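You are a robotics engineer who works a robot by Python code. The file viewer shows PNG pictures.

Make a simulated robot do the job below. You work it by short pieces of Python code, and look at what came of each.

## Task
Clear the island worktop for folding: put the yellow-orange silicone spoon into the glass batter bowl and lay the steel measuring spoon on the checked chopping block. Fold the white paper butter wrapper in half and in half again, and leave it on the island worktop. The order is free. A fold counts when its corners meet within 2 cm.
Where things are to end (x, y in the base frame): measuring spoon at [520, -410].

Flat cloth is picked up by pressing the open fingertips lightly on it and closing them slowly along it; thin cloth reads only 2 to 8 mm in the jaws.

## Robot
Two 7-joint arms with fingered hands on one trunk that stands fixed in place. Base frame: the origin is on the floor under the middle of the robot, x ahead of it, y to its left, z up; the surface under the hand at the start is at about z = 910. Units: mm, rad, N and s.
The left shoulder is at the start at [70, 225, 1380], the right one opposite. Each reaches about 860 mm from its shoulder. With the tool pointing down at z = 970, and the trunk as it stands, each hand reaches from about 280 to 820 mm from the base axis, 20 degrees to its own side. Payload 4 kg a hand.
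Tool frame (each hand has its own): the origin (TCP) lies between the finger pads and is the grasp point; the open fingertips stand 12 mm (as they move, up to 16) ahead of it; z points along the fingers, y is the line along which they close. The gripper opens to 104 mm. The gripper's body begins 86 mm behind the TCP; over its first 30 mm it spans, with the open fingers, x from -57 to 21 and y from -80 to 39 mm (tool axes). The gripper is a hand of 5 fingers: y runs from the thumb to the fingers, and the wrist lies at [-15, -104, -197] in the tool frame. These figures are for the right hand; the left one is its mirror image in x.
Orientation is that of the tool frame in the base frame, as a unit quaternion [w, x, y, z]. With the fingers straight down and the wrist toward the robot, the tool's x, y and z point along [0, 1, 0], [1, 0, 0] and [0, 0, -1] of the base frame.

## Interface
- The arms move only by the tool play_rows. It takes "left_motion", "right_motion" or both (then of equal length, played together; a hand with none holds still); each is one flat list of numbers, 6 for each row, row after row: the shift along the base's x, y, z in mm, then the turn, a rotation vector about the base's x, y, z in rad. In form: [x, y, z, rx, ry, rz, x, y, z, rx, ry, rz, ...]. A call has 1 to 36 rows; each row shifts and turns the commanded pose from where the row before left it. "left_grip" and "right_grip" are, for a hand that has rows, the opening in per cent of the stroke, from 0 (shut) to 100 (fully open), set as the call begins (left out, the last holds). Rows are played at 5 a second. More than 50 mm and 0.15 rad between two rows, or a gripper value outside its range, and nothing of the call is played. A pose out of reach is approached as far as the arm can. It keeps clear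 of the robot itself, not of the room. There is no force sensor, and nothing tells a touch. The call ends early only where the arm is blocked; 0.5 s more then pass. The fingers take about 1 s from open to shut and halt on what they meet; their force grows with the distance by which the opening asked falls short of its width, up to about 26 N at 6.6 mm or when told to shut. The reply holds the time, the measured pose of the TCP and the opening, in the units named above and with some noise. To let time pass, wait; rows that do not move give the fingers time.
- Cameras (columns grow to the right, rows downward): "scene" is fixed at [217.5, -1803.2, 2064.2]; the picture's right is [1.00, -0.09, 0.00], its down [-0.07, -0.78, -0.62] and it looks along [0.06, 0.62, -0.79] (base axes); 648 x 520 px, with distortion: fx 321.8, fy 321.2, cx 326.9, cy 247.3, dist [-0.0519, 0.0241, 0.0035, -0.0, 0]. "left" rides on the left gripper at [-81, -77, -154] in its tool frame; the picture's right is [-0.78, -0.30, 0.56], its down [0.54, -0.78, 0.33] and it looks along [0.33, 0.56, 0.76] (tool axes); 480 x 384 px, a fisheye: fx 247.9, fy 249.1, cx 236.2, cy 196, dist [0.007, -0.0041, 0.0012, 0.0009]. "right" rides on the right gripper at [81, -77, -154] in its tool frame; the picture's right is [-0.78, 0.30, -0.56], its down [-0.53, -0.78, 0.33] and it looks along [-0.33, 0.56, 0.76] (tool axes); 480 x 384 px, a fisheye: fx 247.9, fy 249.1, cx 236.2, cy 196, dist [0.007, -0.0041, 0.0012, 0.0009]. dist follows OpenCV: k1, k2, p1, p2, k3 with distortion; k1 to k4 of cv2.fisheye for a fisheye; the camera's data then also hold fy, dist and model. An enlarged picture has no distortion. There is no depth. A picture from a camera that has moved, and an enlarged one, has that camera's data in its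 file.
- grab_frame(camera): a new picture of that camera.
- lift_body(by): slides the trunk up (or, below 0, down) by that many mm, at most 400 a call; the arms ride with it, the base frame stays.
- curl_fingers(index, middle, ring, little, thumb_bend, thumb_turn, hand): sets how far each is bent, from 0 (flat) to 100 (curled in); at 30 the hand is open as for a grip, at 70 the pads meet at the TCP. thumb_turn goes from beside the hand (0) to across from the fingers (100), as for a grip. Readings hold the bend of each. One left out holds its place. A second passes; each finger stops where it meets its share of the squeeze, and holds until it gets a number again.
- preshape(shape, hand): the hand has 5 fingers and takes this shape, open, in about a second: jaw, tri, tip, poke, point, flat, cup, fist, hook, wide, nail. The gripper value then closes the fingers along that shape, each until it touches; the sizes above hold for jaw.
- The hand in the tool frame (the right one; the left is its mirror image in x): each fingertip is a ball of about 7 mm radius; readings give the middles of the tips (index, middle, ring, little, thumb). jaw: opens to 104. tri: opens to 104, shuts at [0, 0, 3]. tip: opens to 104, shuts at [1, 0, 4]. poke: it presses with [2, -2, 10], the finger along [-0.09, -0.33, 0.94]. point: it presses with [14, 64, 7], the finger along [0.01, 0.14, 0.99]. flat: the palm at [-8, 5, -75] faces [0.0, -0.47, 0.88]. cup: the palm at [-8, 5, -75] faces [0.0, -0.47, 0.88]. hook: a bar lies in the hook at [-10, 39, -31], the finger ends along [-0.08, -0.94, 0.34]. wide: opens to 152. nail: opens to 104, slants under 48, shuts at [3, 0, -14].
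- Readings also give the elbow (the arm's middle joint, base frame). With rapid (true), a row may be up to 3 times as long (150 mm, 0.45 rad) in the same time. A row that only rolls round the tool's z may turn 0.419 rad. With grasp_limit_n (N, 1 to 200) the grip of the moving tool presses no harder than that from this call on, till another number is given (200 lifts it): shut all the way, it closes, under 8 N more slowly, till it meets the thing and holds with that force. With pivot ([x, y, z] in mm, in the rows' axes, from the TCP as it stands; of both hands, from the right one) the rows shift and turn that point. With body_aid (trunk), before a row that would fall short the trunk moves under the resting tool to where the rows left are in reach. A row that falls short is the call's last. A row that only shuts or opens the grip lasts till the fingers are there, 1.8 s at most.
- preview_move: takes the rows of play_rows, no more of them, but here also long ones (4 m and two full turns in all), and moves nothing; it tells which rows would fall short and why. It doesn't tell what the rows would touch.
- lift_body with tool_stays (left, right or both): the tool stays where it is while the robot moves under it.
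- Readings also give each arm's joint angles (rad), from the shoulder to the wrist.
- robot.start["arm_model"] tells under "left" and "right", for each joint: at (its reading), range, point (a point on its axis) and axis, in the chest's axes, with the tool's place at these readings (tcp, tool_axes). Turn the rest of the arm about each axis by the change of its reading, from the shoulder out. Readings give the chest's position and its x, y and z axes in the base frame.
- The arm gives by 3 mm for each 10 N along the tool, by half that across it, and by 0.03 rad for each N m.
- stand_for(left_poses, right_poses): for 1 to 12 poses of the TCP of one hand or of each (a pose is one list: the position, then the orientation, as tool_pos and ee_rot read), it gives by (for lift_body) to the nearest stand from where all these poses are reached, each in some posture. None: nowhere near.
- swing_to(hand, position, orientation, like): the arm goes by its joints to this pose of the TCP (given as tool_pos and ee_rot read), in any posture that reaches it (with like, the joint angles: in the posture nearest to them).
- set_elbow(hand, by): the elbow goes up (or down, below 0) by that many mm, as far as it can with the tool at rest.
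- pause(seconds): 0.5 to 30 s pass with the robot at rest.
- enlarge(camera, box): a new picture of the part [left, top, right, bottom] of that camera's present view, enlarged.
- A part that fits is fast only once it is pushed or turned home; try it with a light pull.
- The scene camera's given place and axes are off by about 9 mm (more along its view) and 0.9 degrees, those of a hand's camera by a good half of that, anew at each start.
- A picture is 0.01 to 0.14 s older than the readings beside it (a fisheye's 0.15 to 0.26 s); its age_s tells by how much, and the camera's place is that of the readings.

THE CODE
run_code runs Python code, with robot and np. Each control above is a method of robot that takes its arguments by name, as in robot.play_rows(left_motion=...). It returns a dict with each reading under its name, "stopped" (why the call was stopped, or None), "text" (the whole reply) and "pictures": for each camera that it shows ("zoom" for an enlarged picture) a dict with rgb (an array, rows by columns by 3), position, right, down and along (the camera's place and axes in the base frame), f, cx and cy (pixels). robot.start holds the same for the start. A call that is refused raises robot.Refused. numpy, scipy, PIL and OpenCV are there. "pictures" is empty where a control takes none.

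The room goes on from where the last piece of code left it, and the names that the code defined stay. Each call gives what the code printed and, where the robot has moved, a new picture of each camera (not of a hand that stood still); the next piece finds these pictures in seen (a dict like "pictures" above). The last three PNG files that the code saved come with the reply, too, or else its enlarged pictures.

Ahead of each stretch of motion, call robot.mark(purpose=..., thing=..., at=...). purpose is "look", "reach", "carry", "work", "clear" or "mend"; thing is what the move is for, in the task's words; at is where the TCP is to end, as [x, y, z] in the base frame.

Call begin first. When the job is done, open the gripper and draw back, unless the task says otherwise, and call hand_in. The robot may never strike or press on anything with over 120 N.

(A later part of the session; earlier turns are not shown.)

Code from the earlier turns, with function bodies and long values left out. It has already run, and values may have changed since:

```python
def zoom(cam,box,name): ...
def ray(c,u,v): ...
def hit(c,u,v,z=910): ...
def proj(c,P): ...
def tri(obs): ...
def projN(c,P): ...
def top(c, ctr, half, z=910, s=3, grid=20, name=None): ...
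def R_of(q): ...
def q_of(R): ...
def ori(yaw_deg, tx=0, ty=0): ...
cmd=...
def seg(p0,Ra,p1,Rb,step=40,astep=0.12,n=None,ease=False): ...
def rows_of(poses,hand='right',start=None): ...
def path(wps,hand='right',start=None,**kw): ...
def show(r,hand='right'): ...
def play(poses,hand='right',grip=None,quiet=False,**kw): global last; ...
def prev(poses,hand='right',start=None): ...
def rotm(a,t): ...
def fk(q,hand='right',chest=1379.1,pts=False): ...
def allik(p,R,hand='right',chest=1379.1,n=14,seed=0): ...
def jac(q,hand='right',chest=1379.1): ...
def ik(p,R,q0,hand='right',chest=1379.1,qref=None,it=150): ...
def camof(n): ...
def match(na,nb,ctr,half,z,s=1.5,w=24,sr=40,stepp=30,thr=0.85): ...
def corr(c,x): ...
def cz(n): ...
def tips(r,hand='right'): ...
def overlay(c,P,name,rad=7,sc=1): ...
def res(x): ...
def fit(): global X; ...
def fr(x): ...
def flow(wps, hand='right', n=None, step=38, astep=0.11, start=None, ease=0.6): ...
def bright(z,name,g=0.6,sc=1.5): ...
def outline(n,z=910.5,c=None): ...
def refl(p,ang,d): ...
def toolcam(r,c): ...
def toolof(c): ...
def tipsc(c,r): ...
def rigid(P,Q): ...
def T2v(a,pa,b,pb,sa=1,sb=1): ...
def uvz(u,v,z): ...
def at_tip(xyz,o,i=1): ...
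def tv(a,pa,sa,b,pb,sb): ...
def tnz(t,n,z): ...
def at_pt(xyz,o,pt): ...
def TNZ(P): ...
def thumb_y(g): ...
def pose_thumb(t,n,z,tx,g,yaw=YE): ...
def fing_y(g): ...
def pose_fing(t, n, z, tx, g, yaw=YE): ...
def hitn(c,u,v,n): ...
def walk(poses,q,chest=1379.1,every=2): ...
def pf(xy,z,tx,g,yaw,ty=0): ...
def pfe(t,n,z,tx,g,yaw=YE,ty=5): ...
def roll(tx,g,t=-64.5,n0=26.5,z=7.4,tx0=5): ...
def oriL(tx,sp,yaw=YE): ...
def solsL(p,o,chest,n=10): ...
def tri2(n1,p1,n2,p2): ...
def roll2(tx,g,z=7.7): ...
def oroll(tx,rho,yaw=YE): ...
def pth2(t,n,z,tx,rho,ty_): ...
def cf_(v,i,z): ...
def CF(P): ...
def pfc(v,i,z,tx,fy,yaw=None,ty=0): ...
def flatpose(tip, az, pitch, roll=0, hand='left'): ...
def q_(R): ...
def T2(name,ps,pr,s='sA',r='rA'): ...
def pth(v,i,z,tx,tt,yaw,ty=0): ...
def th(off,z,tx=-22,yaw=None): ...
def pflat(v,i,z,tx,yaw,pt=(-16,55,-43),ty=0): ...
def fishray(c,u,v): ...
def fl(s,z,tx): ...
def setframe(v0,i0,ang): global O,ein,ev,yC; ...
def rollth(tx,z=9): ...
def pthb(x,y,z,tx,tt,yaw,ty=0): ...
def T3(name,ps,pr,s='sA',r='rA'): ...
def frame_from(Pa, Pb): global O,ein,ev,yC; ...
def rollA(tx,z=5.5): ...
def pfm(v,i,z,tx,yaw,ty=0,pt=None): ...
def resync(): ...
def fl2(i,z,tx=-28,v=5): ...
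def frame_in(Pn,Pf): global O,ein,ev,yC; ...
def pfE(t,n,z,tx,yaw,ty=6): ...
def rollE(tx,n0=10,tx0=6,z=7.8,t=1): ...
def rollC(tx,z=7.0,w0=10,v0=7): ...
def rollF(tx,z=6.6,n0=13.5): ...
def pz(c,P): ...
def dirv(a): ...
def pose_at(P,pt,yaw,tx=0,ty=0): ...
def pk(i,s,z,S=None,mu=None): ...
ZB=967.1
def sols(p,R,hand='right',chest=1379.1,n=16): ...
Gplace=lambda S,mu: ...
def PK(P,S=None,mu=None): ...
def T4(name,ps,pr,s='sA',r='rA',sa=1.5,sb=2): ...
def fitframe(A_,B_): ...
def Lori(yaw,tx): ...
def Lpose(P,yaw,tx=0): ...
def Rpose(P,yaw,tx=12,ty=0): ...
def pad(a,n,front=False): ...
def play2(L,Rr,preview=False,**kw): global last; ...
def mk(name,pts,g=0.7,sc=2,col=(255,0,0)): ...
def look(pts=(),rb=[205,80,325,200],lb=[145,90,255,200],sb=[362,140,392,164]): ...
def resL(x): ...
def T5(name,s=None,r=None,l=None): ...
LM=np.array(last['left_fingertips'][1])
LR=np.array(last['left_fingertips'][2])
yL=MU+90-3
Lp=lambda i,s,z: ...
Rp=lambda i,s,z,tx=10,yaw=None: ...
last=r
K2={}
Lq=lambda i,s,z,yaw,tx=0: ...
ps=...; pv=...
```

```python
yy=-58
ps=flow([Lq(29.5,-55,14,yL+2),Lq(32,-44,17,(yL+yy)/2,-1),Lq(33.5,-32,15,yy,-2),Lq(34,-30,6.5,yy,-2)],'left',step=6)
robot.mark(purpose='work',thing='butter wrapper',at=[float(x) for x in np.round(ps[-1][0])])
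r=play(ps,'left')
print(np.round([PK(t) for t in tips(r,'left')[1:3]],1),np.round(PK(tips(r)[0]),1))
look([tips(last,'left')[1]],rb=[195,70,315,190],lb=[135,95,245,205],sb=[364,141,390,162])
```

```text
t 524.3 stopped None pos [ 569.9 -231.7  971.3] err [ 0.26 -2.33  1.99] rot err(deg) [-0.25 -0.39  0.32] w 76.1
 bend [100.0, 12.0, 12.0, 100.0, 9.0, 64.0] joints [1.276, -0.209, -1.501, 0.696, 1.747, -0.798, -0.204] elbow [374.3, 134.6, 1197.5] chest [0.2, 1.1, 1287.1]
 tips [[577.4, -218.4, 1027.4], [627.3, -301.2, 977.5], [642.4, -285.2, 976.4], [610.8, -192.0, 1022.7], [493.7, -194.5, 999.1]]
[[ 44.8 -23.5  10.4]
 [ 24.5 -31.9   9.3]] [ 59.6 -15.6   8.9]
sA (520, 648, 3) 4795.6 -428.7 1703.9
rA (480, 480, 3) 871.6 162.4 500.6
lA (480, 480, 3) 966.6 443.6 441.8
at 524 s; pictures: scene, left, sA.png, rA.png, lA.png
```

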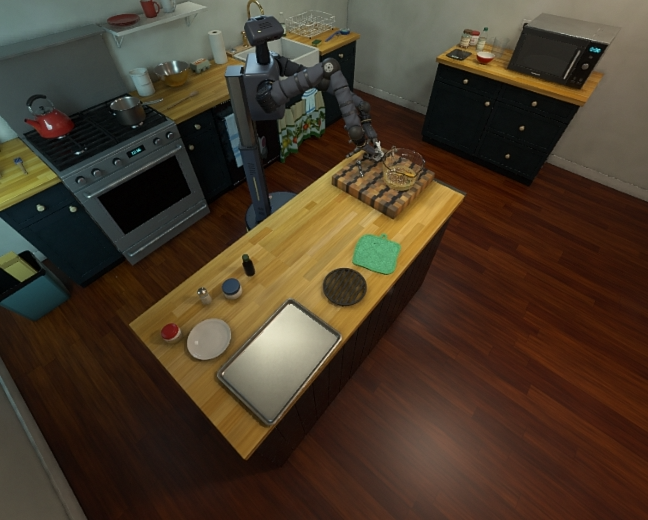

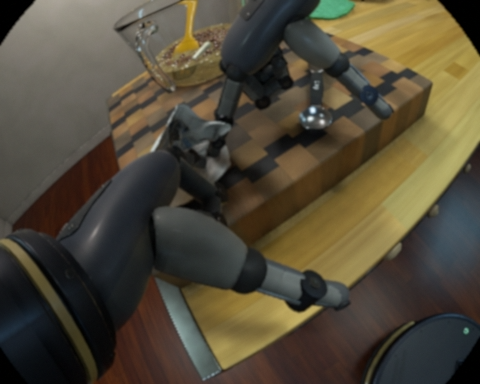

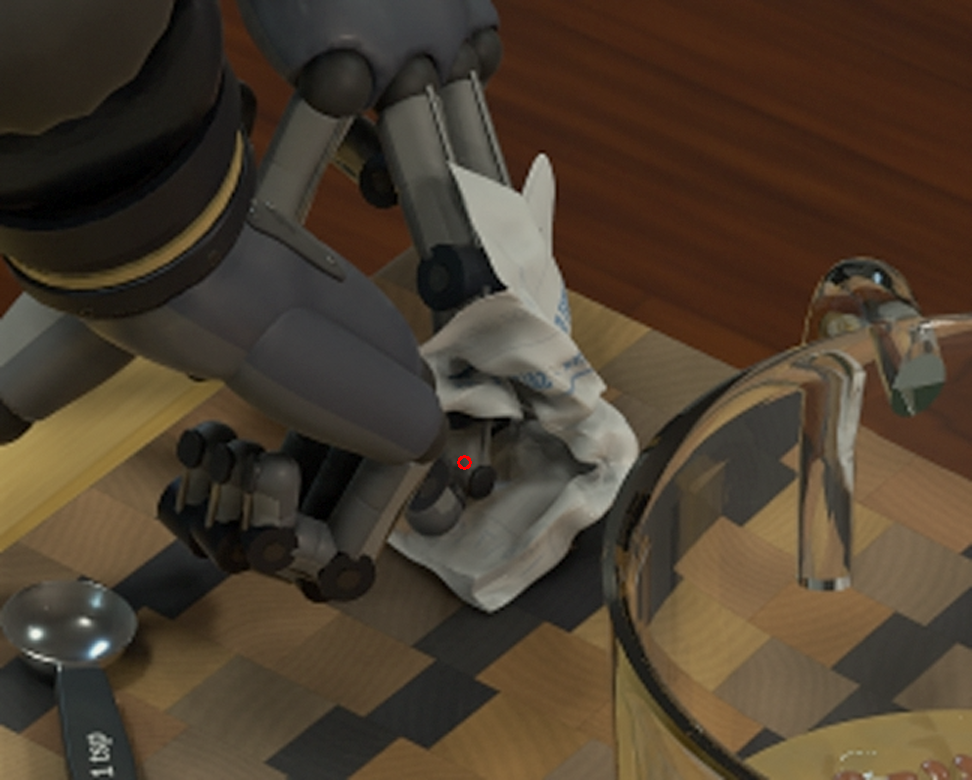

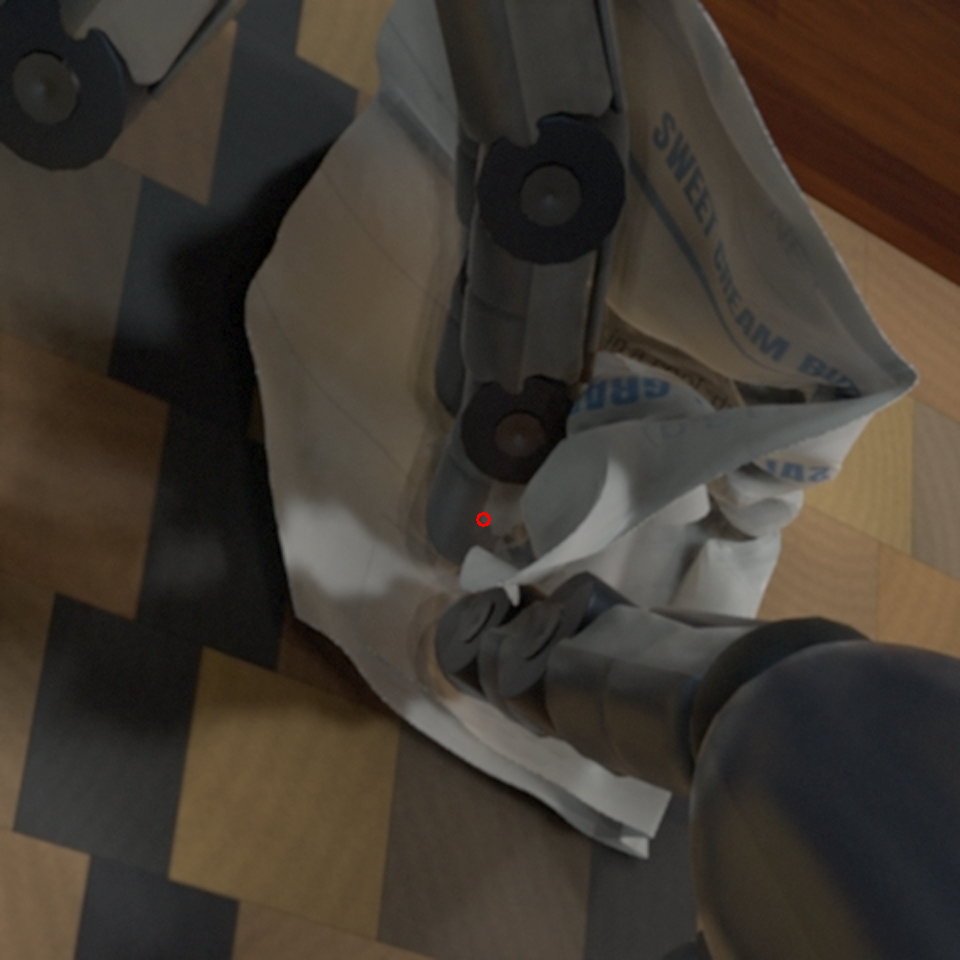

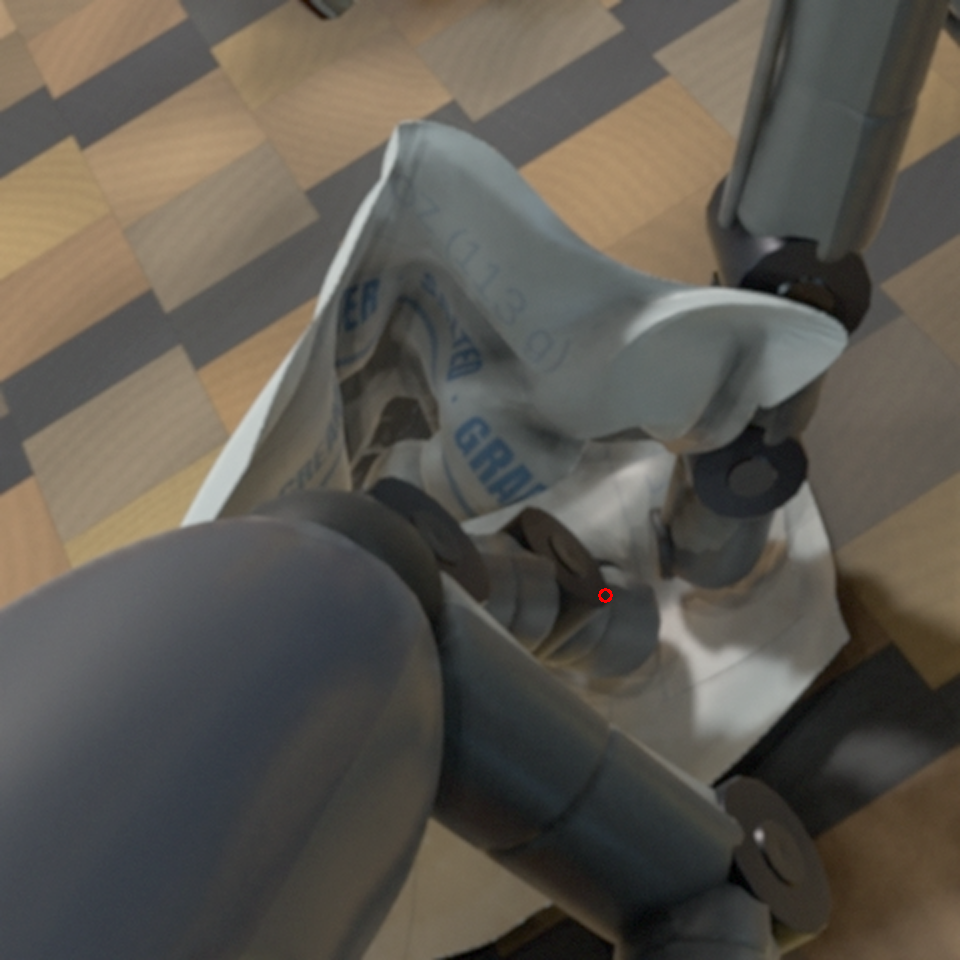

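```python
T5('ridge1',(588,468),(708,541),None); T5('bulge',(637,445),(779,535),None); T5('kink',(572,545),(757,615),None);T5('ridge2',(472,575),(670,793),None); T5('apex',(490,612),(648,857),None)
T5('notch',(605,392),(838,470),None); T5('rc',(505,292),(915,375),(403,123)); T5('A',None,(462,583),(848,340)); T5('I',None,(296,615),(848,637))
zr=zoom('right',[215,120,275,180],'rB'); bright(zr,'rB',0.6,2)
```

```text
ridge1 [ 653.1 -319.5  986.2] pk [28.9  3.8 19.1] [1. 1.]
bulge [ 662.2 -323.2  992.4] pk [22.1 10.9 25.3] [3.5 3.5]
kink [ 651.3 -333.8  980.5] pk [36.5 16.1 13.4] [5.4 5.4]
ridge2 [ 623.3 -345.2  979.6] pk [66.7 14.9 12.5] [3.4 3.4]
apex [ 625.7 -351.4  970.7] pk [67.  21.5  3.6] [0.8 0.8]
notch [ 654.2 -320.5 1008.6] pk [28.3  5.1 41.5] [1.1 1.1]
rc [ 628.8 -315.5 1037.4] pk [49.5 -9.9 70.3] [1.5 1.8 0.9]
A [ 586.1 -308.  1012.3] pk [ 85.2 -34.3  45.2] [0.5 0.5]
I [ 595.8 -299.   973.6] pk [ 72.7 -38.5   6.5] [0.3 0.3]
rB (480, 480, 3) 1790.6 173.2 581.8
at 524 s; pictures: rB.png
```

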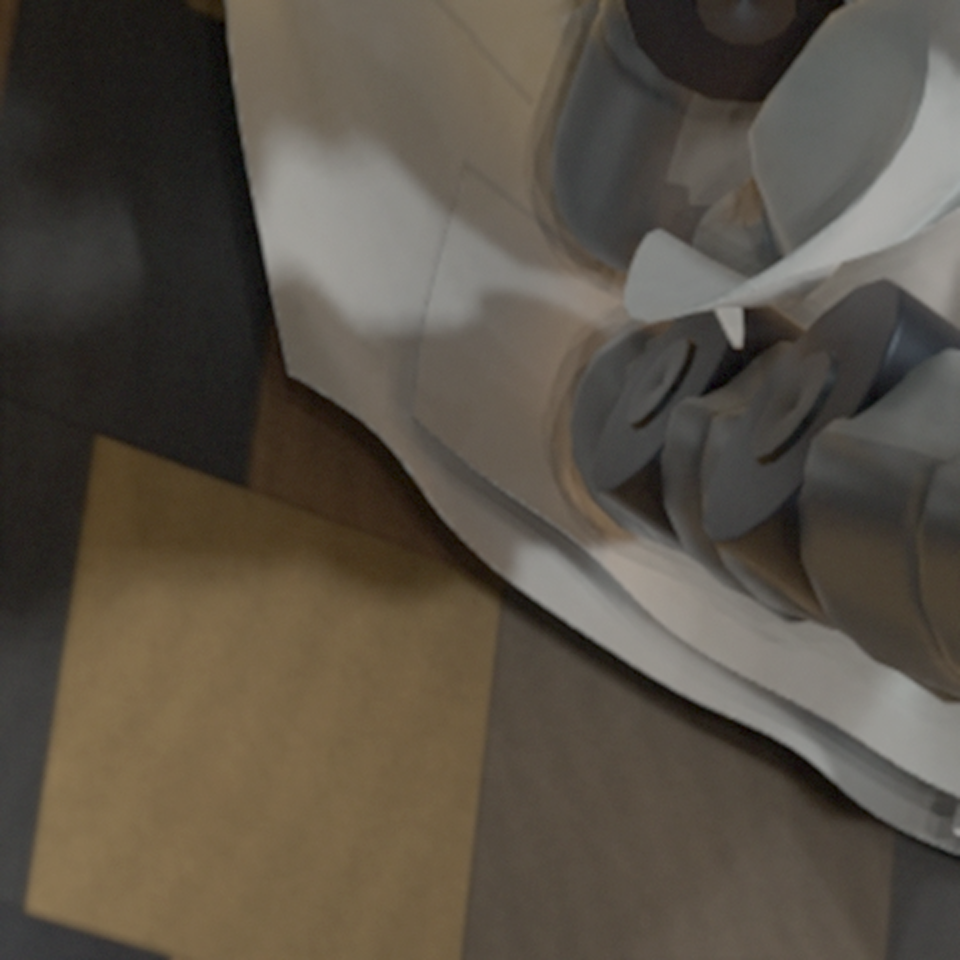

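```python
a=flow([Rp(61,-15,18),Rp(57,0,29),Rp(44,10,32),Rp(33,10,29)],step=10)
a+=flow([Rp(31,10.5,5)],step=7,start=a[-1]); a+=[a[-1]]*2
a+=flow([Rp(34,11.5,17),Rp(43,13.5,19),Rp(46,14.5,5)],step=7,start=a[-1]); a+=[a[-1]]*2
print(len(a)); pv=prev(a)
if 'every row' in pv['text']:
    robot.mark(purpose='work',thing='butter wrapper',at=[float(x) for x in np.round(a[-1][0])])
    r=play(a)
    print(np.round([PK(t) for t in tips(r,'left')[1:3]],1),np.round(PK(tips(r)[0]),1))
    look([tips(last)[0]],rb=[175,70,295,190],lb=[135,95,245,205],sb=[364,141,390,162])
```

```text
24
every row is in reach
right fingertips at the last pose, as now bent (base frame): [[642.0, -336.0, 973.0], [573.0, -390.0, 1033.0], [578.0, -404.0, 1037.0], [583.0, -414.0, 1042.0], [484.0, -362.0, 1002.0]]
t 529.3 stopped None pos [ 566.3 -382.1  977.5] err [-0.28 -0.81  3.02] rot err(deg) [ 0.29 -0.47  0.3 ] w 148.9
 bend [8.0, 100.0, 100.0, 100.0, 22.0, 65.0] joints [1.953, -0.003, 2.478, 1.51, -1.545, -0.855, -1.932] elbow [383.3, -233.7, 1400.2] chest [-1.3, 1.0, 1289.8]
 tips [[642.1, -336.7, 977.0], [572.9, -390.9, 1036.0], [577.4, -404.3, 1040.2], [582.4, -414.2, 1044.2], [483.0, -363.5, 1004.4]]
[[ 45.  -25.3   9.8]
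 [ 24.1 -31.6   9.1]] [46.  14.9  9.9]
sA (520, 648, 3) 4795.6 -428.7 1703.9
rA (480, 480, 3) 885.8 244.6 501.0
lA (480, 480, 3) 966.6 443.6 441.8
at 529 s; pictures: scene, right, sA.png, rA.png, lA.png
```

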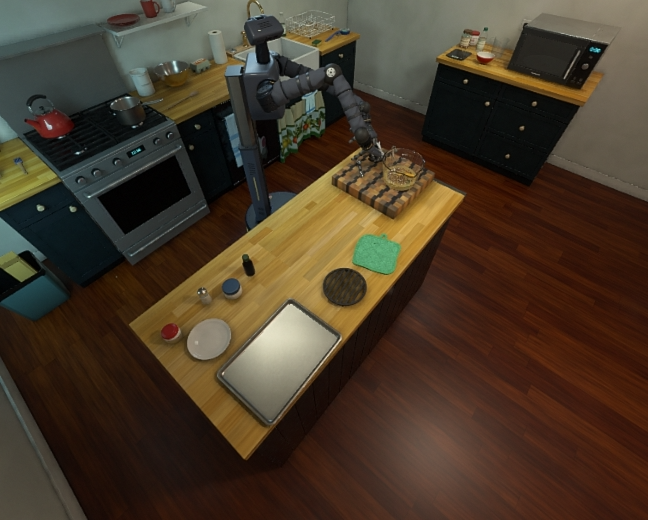

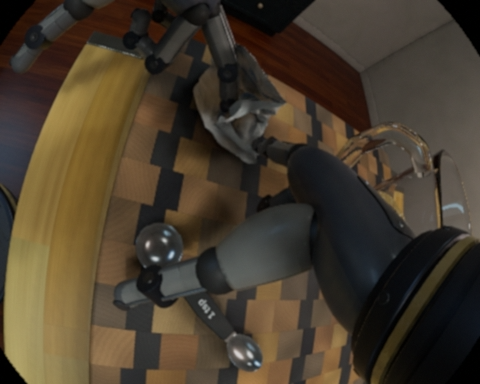

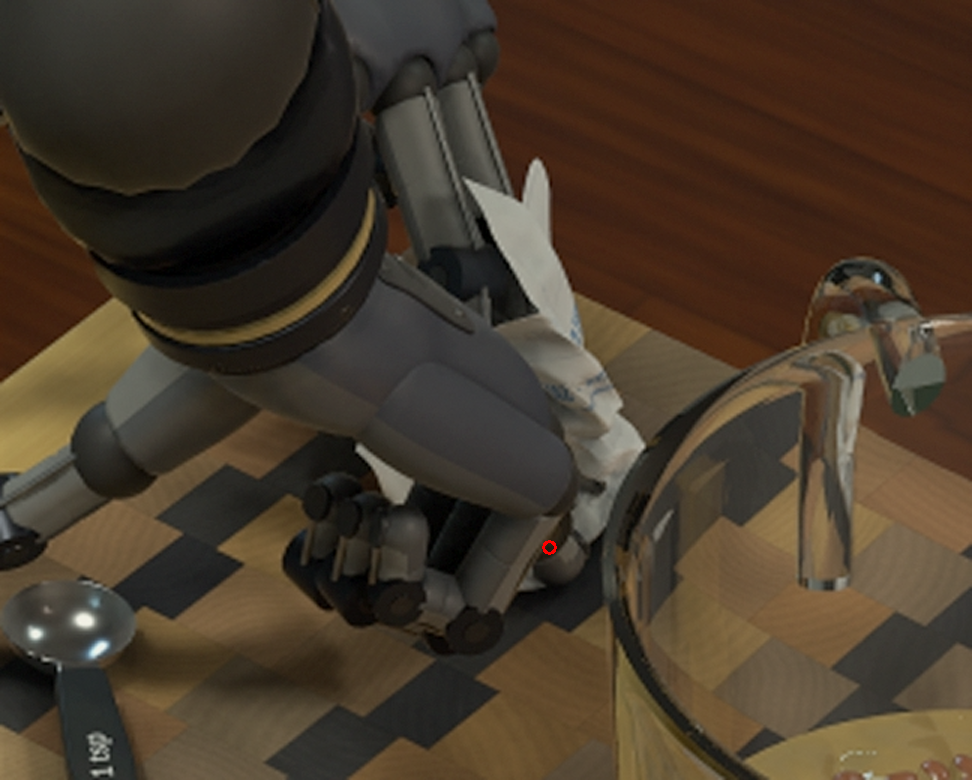

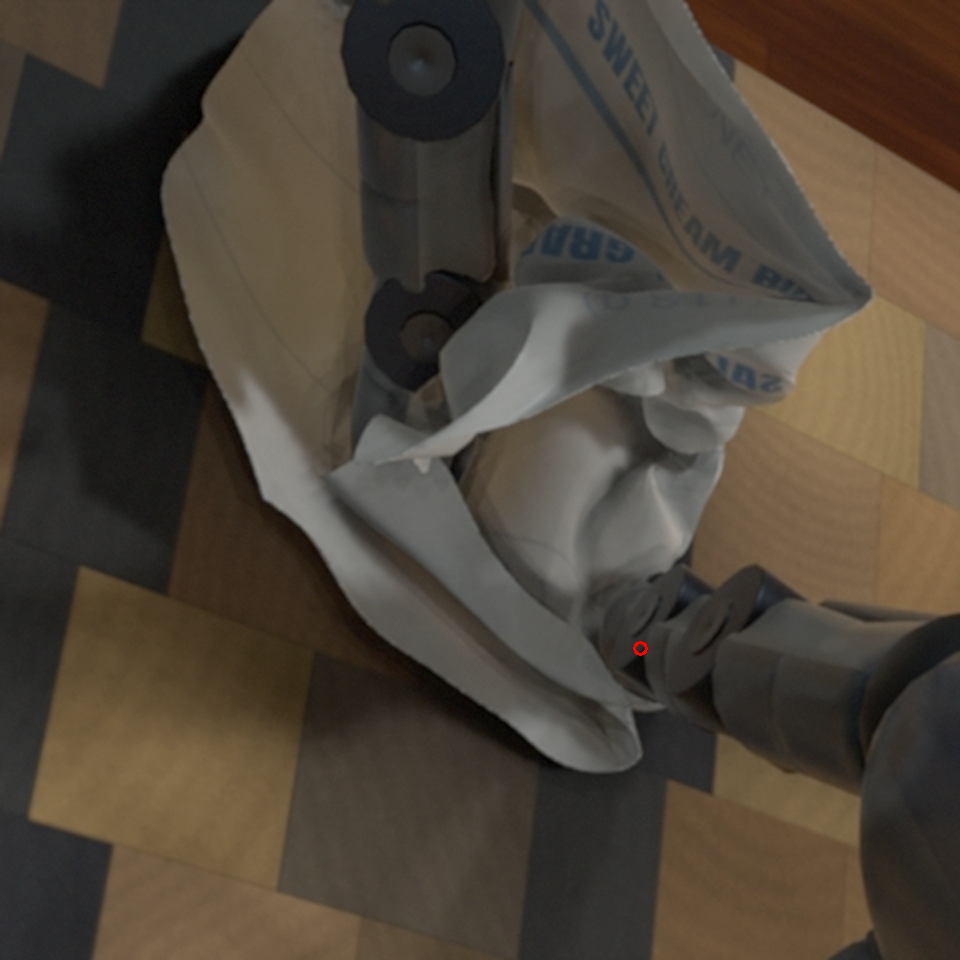

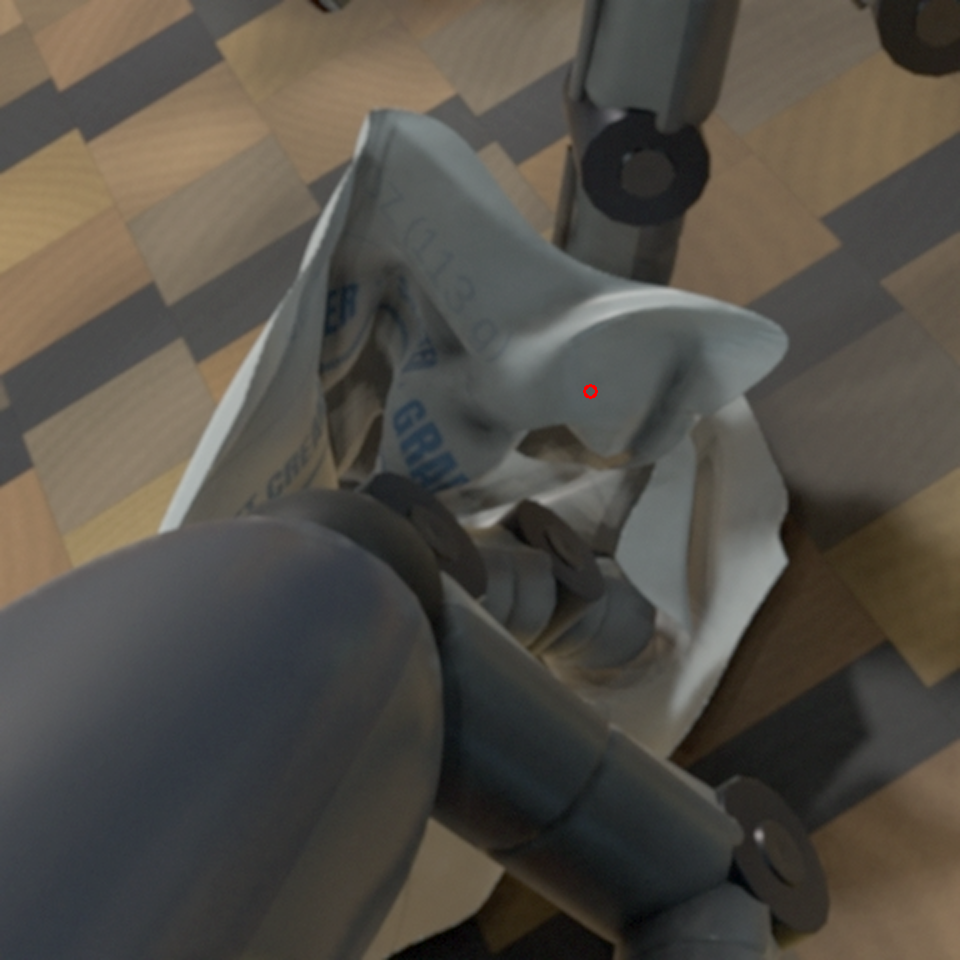

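```python
zr=zoom('right',[195,105,265,175],'rB'); bright(zr,'rB',0.6,2)
zl=zoom('left',[180,130,240,190],'lB'); bright(zl,'lB',0.6,2)
T5('I',None,(262,497),(788,562)); T5('F?',None,(330,472),(675,705)); T5('A',None,(358,460),(788,345)); T5('rc',(535,315),(872,295),(372,112)); T5('N',(464,178),None,None) if False else None
T5('ridge',None,(445,460),(615,548))
```

```text
rB (480, 480, 3) 1592.7 282.1 614.1
lB (480, 480, 3) 1790.6 437.4 508.2
I [ 599.9 -300.9  985.8] pk [ 69.7 -35.1  18.7] [0.6 0.6]
F? [ 624.3 -297.   962.8] pk [ 45.8 -28.6  -4.3] [2.2 2.2]
A [ 592.5 -307.7 1012.7] pk [ 79.2 -31.9  45.6] [0.7 0.7]
rc [ 635.8 -321.  1035. ] pk [45.3 -2.  67.9] [2.2 2.1 0.6]
ridge [ 626.2 -305.9  982.4] pk [ 47.8 -19.7  15.3] [1. 1.]
at 529 s; pictures: rB.png, lB.png
```

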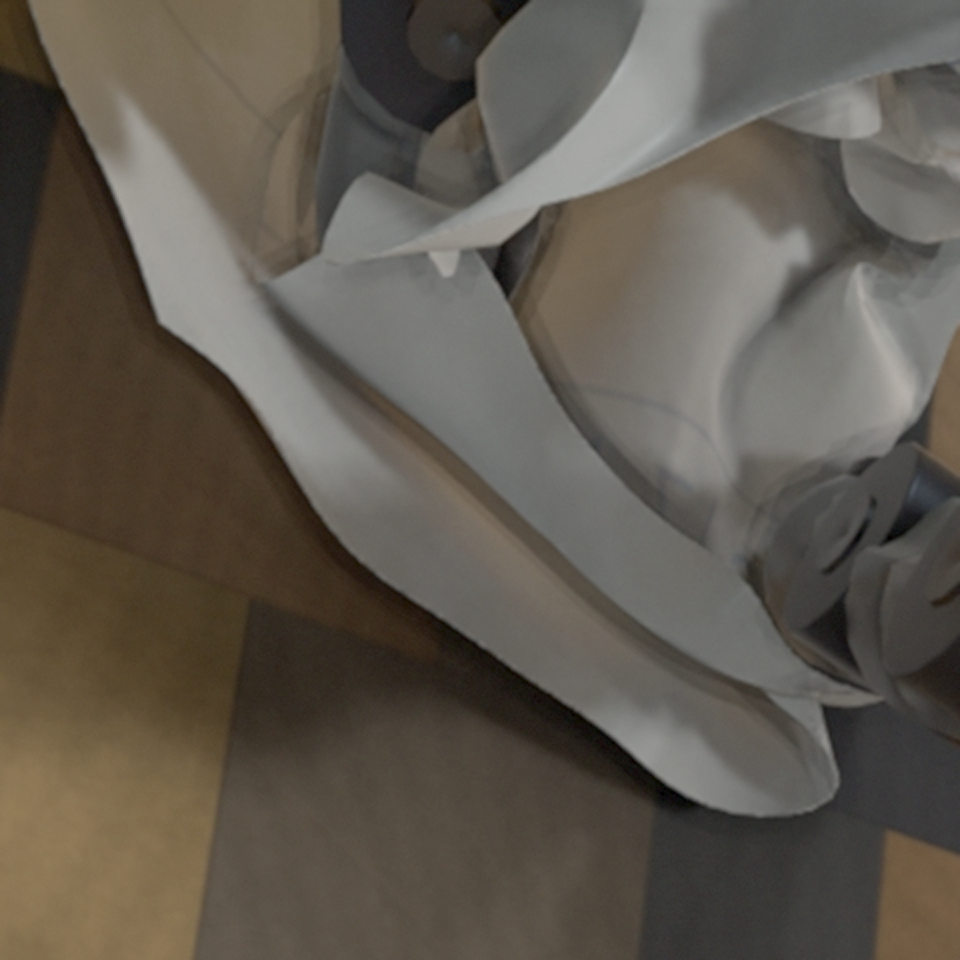

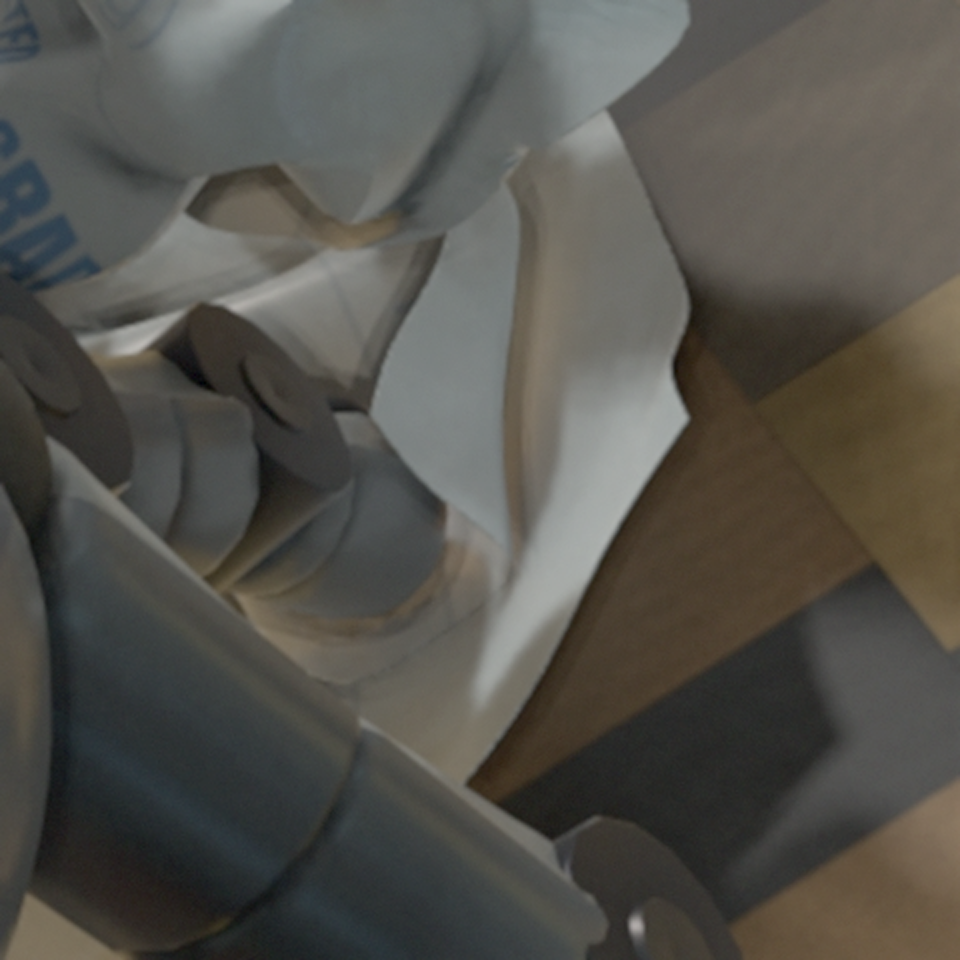

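```python
def T6(name,r,l,rn='rB',ln='lB'):
    P,e=tri([(cz(rn),r[0]/2,r[1]/2),(cz(ln),l[0]/2,l[1]/2)]); print(name,np.round(P,1),'pk',np.round(PK(P),1),e); return P
PF=T6('F',(270,285),(512,575)); PI=T6('I',(158,320),(689,420)); print(np.linalg.norm(PF-PI))
T6('ridge',(500,285),(372,410)); T6('ridge b',(600,455),(440,240)); T6('edge mid',(470,490),(520,240)); T6('lip',(330,530),(690,290))
T6('J',(0,0),(0,0)) if False else None
for px in [(163,190),(205,100),(640,760),(590,772)]:
    print('right',px,[np.round(PK(hit(cz('rA'),px[0]/2,px[1]/2,ZB+z))[:2]).tolist() for z in (2,8,15,22)])
```

```text
F [ 617.9 -299.2  971.9] pk [ 52.6 -29.2   4.8] [1.1 1.1]
I [ 600.  -300.9  985.8] pk [ 69.6 -35.   18.7] [0.6 0.6]
22.707493827135416
ridge [ 628.4 -307.5  979. ] pk [ 46.5 -17.4  11.9] [1.2 1.2]
ridge b [ 626.4 -320.5  981. ] pk [53.6 -6.3 13.9] [0.9 0.9]
edge mid [ 617.3 -318.3  982.1] pk [ 61. -12.  15.] [0.9 0.9]
lip [ 606.  -316.   980.6] pk [ 70.4 -18.9  13.5] [0.4 0.4]
right (163, 190) [[31.0, -62.0], [36.0, -62.0], [42.0, -61.0], [48.0, -61.0]]
right (205, 100) [[15.0, -64.0], [21.0, -64.0], [28.0, -63.0], [34.0, -63.0]]
right (640, 760) [[54.0, 24.0], [58.0, 22.0], [63.0, 19.0], [68.0, 16.0]]
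right (590, 772) [[60.0, 19.0], [64.0, 17.0], [69.0, 14.0], [74.0, 11.0]]
at 529 s; pictures: none, as the robot has not moved
```

```python
aR=flow([Rp(50,15,20),Rp(75,10,42),Rp(100,0,62)],step=14)
aL=flow([Lq(34,-33,14,-58,-2),Lq(32,-50,20,-60,-1),Lq(30,-72,30,-62,0)],'left',step=9)
n=len(aL)+3; aL=[tuple(cmd['left'])]*3+aL; aR=pad(aR,n) if len(aR)<=n else aR; aL=pad(aL,len(aR))
robot.mark(purpose='mend',thing='butter wrapper',at=[float(x) for x in np.round(aR[-1][0])])
r=play2(aL,aR)
look([],rb=[180,60,290,170],lb=[135,85,245,195],sb=[364,141,390,162])
```

```text
t 532.0 stopped None pos [ 560.  -186.5  997.2] err [-0.36 -1.5   1.23] rot err(deg) [-0.16 -0.16  0.11] w 76.1
 bend [100.0, 12.0, 12.0, 100.0, 9.0, 64.0] joints [1.311, -0.056, -1.484, 0.908, 1.751, -0.894, -0.178] elbow [385.3, 187.3, 1211.6] chest [0.1, -0.1, 1290.7]
 tips [[569.9, -175.4, 1053.5], [611.5, -259.9, 998.3], [628.7, -244.9, 997.7], [605.0, -151.5, 1048.5], [487.5, -144.7, 1028.1]]
t 532.0 stopped None pos [ 511.5 -390.6 1031.2] err [ 0.09 -0.25 -0.28] rot err(deg) [-0.01  0.12  0.15] w 147.8
 bend [9.0, 100.0, 100.0, 100.0, 22.0, 65.0] joints [2.147, -0.023, 2.431, 1.754, -1.6, -0.895, -2.032] elbow [354.8, -230.6, 1456.9] chest [0.1, -0.1, 1290.7]
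 tips [[586.5, -346.1, 1029.4], [518.7, -399.1, 1089.7], [523.2, -412.5, 1093.9], [528.2, -422.4, 1097.9], [428.6, -371.6, 1058.8]]
sA (520, 648, 3) 4795.6 -428.7 1703.9
rA (480, 480, 3) 934.3 245.2 577.5
lA (480, 480, 3) 953.7 443.6 483.8
at 532 s; pictures: scene, right, left, sA.png, rA.png, lA.png
```

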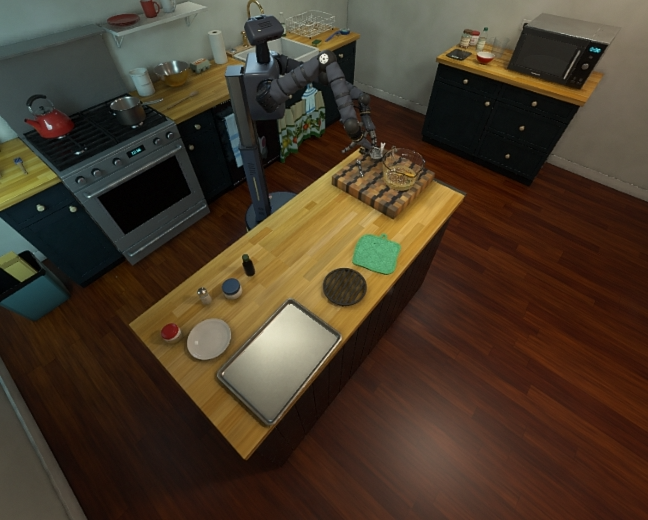

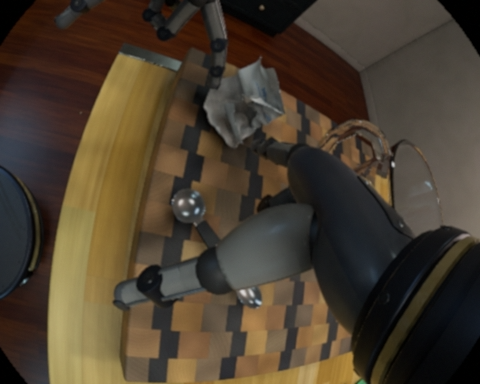

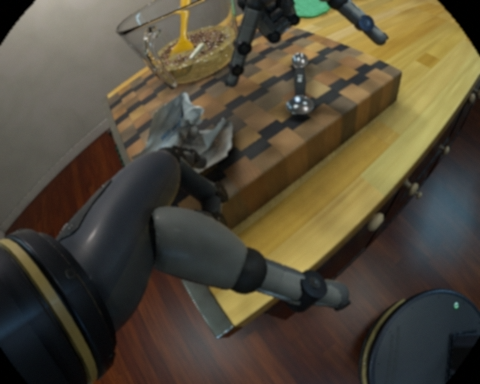

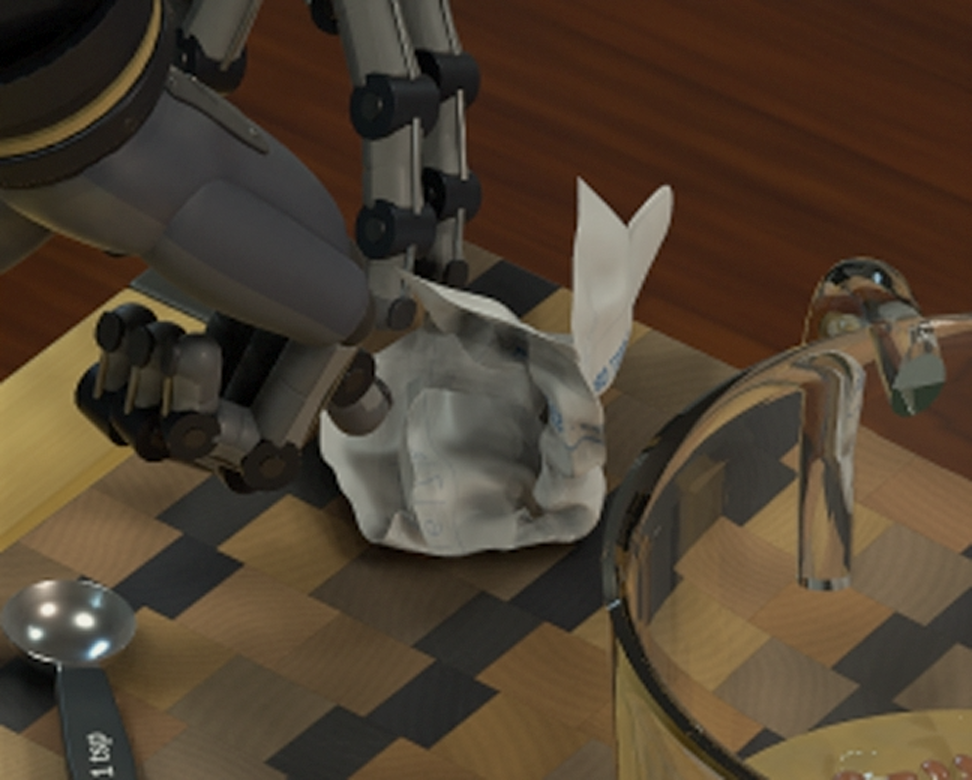

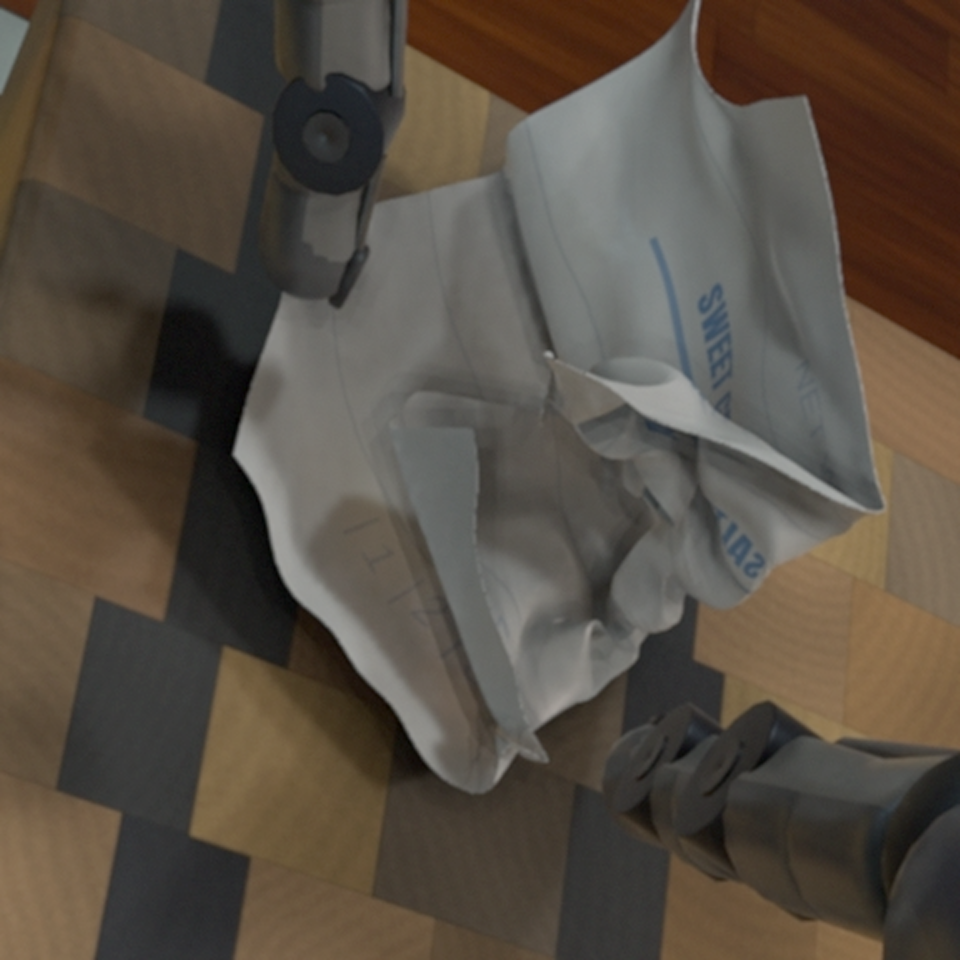

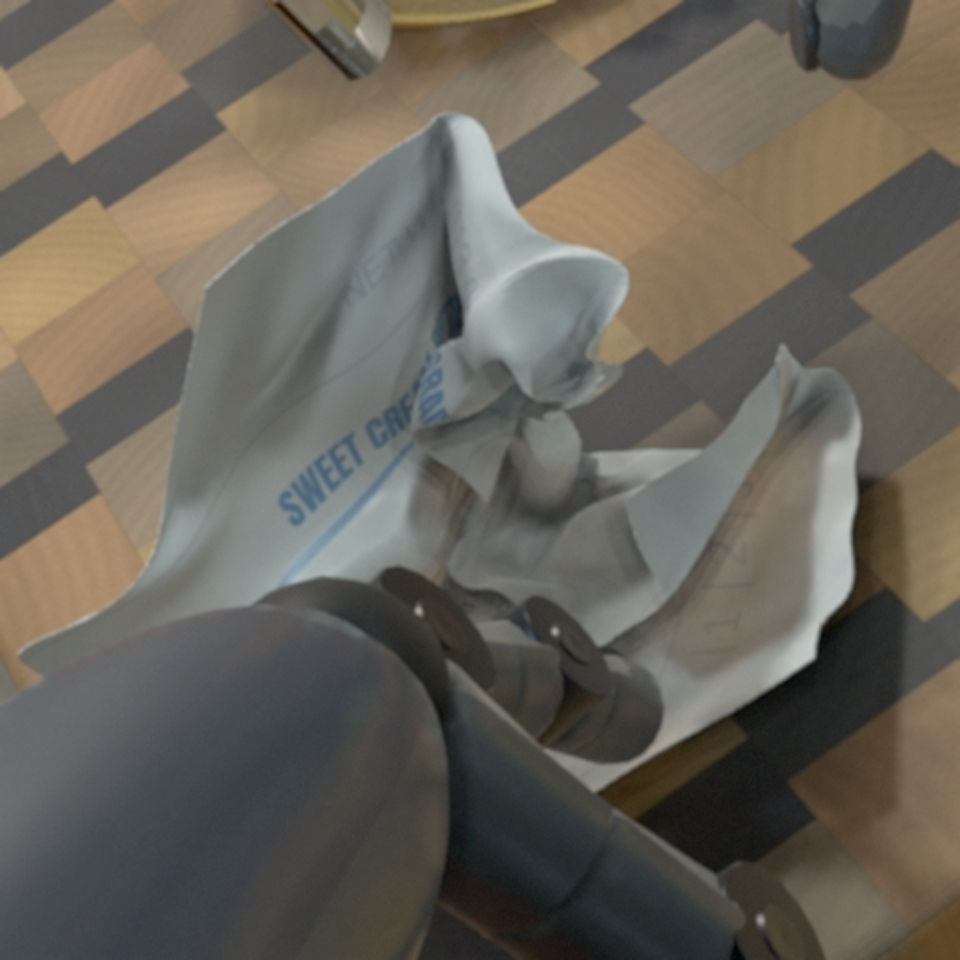

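```python
K3={}
K3['F']=T5('F',(411,396),(393,426),(665,597))
K3['I']=T5('I',(322,450),(233,455),(816,660))
K3['apex']=T5('apex',(372,543),(480,793),(825,368))
K3['strip']=T5('strip',(402,507),(548,762),(783,345))
K3['A']=T5('A',(400,269),(549,355),(628,280))
K3['N']=T5('N',(579,177),(806,96),(205,290))
K3['L']=T5('L',(668,187),(695,0),(18,658))
K3['rc']=T5('rc',(572,338),(882,510),(447,115))
K3['ridge']=T5('ridge',None,(473,430),(628,497))
print('F-I',np.linalg.norm(K3['F']-K3['I']),'A-N',np.linalg.norm(K3['A']-K3['N']))
for k,P in K3.items(): print(k,np.round(TNZ(P)[:2]))
```

```text
F [ 615.7 -284.   987. ] pk [ 48.4 -43.9  19.9] [0.9 1.4 0.9]
I [ 596.4 -279.4  974.3] pk [ 64.  -56.2   7.2] [5.1 5.9 2.8]
apex [ 600.6 -332.8  979.5] pk [82.2 -5.8 12.4] [2.5 0.3 2.6]
strip [ 606.5 -332.7  987.6] pk [76.8 -3.4 20.5] [1.9 2.3 1.9]
A [ 605.8 -295.7 1031. ] pk [ 62.1 -37.4  63.9] [0.4 0.5 0.6]
N [ 651.  -284.1 1046. ] pk [ 16.2 -29.4  78.9] [0.3 1.1 0.8]
L [ 683.1 -252.7 1018.6] pk [-25.9 -44.7  51.5] [1.6 2.3 1. ]
rc [ 641.2 -331.1 1032.1] pk [44.5  9.5 65. ] [0.9 1.  1.5]
ridge [ 617.4 -291.4  999.7] pk [ 49.8 -36.6  32.6] [0.4 0.4]
F-I 23.60652790785701 A-N 48.972439332392725
F [512. 145.]
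I [502. 128.]
apex [467. 169.]
strip [471. 173.]
A [497. 146.]
N [537. 170.]
L [582. 170.]
rc [497. 196.]
ridge [508. 151.]
at 532 s; pictures: none, as the robot has not moved
```

```python
K3['I']=T5('I',None,(233,455),(816,660))
K3['apex']=T5('apex',None,(480,793),(825,368))
Psp=hit(cz('rA'),503/2,172/2,ZB+8); Psp2=hit(cz('rA'),548/2,350/2,ZB+5); print(Psp,Psp2,np.degrees(np.arctan2(*(Psp2-Psp)[[1,0]])))
SP,MU=fitframe(np.array([(59,14),(72,-39),(0,-70),(-5,-76)],float),np.array([K3['apex'][:2],K3['I'][:2],Psp[:2],K3['L'][:2]])); print(SP,MU,TNZ(SP))
for k,P in K3.items(): print(k,np.round(PK(P)))
print('spine',np.round(PK(Psp)),np.round(PK(Psp2)))
zr=zoom('right',[215,100,270,155],'rB'); bright(zr,'rB',0.6,2)
zl=zoom('left',[180,118,240,178],'lB'); bright(zl,'lB',0.6,2)
zs=zoom('scene',[370,148,382,158],'sB'); bright(zs,'sB',0.7,1.5)
print(np.round([PK(t) for t in tips(last,'left')[1:3]],1),np.round(PK(tips(last)[0]),1))
```

```text
I [ 592.9 -276.2  983.1] pk [ 65.9 -60.5  16. ] [0.3 0.3]
apex [ 602.4 -333.2  978.9] pk [80.7 -4.7 11.8] [1.3 1.3]
[ 675.17 -250.19  975.1 ] [ 665.96 -277.88  972.1 ] -108.4064335700529
[ 663.62 -324.8   967.1 ] 171.98913755515022 [517.45 207.67  57.6 ]
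F [ 53. -34.  20.]
I [ 77. -38.  16.]
apex [59. 17. 12.]
strip [55. 16. 20.]
A [ 61. -21.  64.]
N [ 18. -39.  79.]
L [ -9. -74.  52.]
rc [21.  9. 65.]
ridge [ 50. -27.  33.]
spine [ -1. -75.   8.] [  4. -47.   5.]
rB (480, 480, 3) 1790.6 191.3 753.8
lB (480, 480, 3) 1790.6 439.2 599.6
sB (520, 648, 3) 4795.6 -413.3 1680.2
[[ 60.6 -57.   31.2]
 [ 45.7 -74.2  30.6]] [73.4 31.8 62.3]
at 532 s; pictures: rB.png, lB.png, sB.png
```

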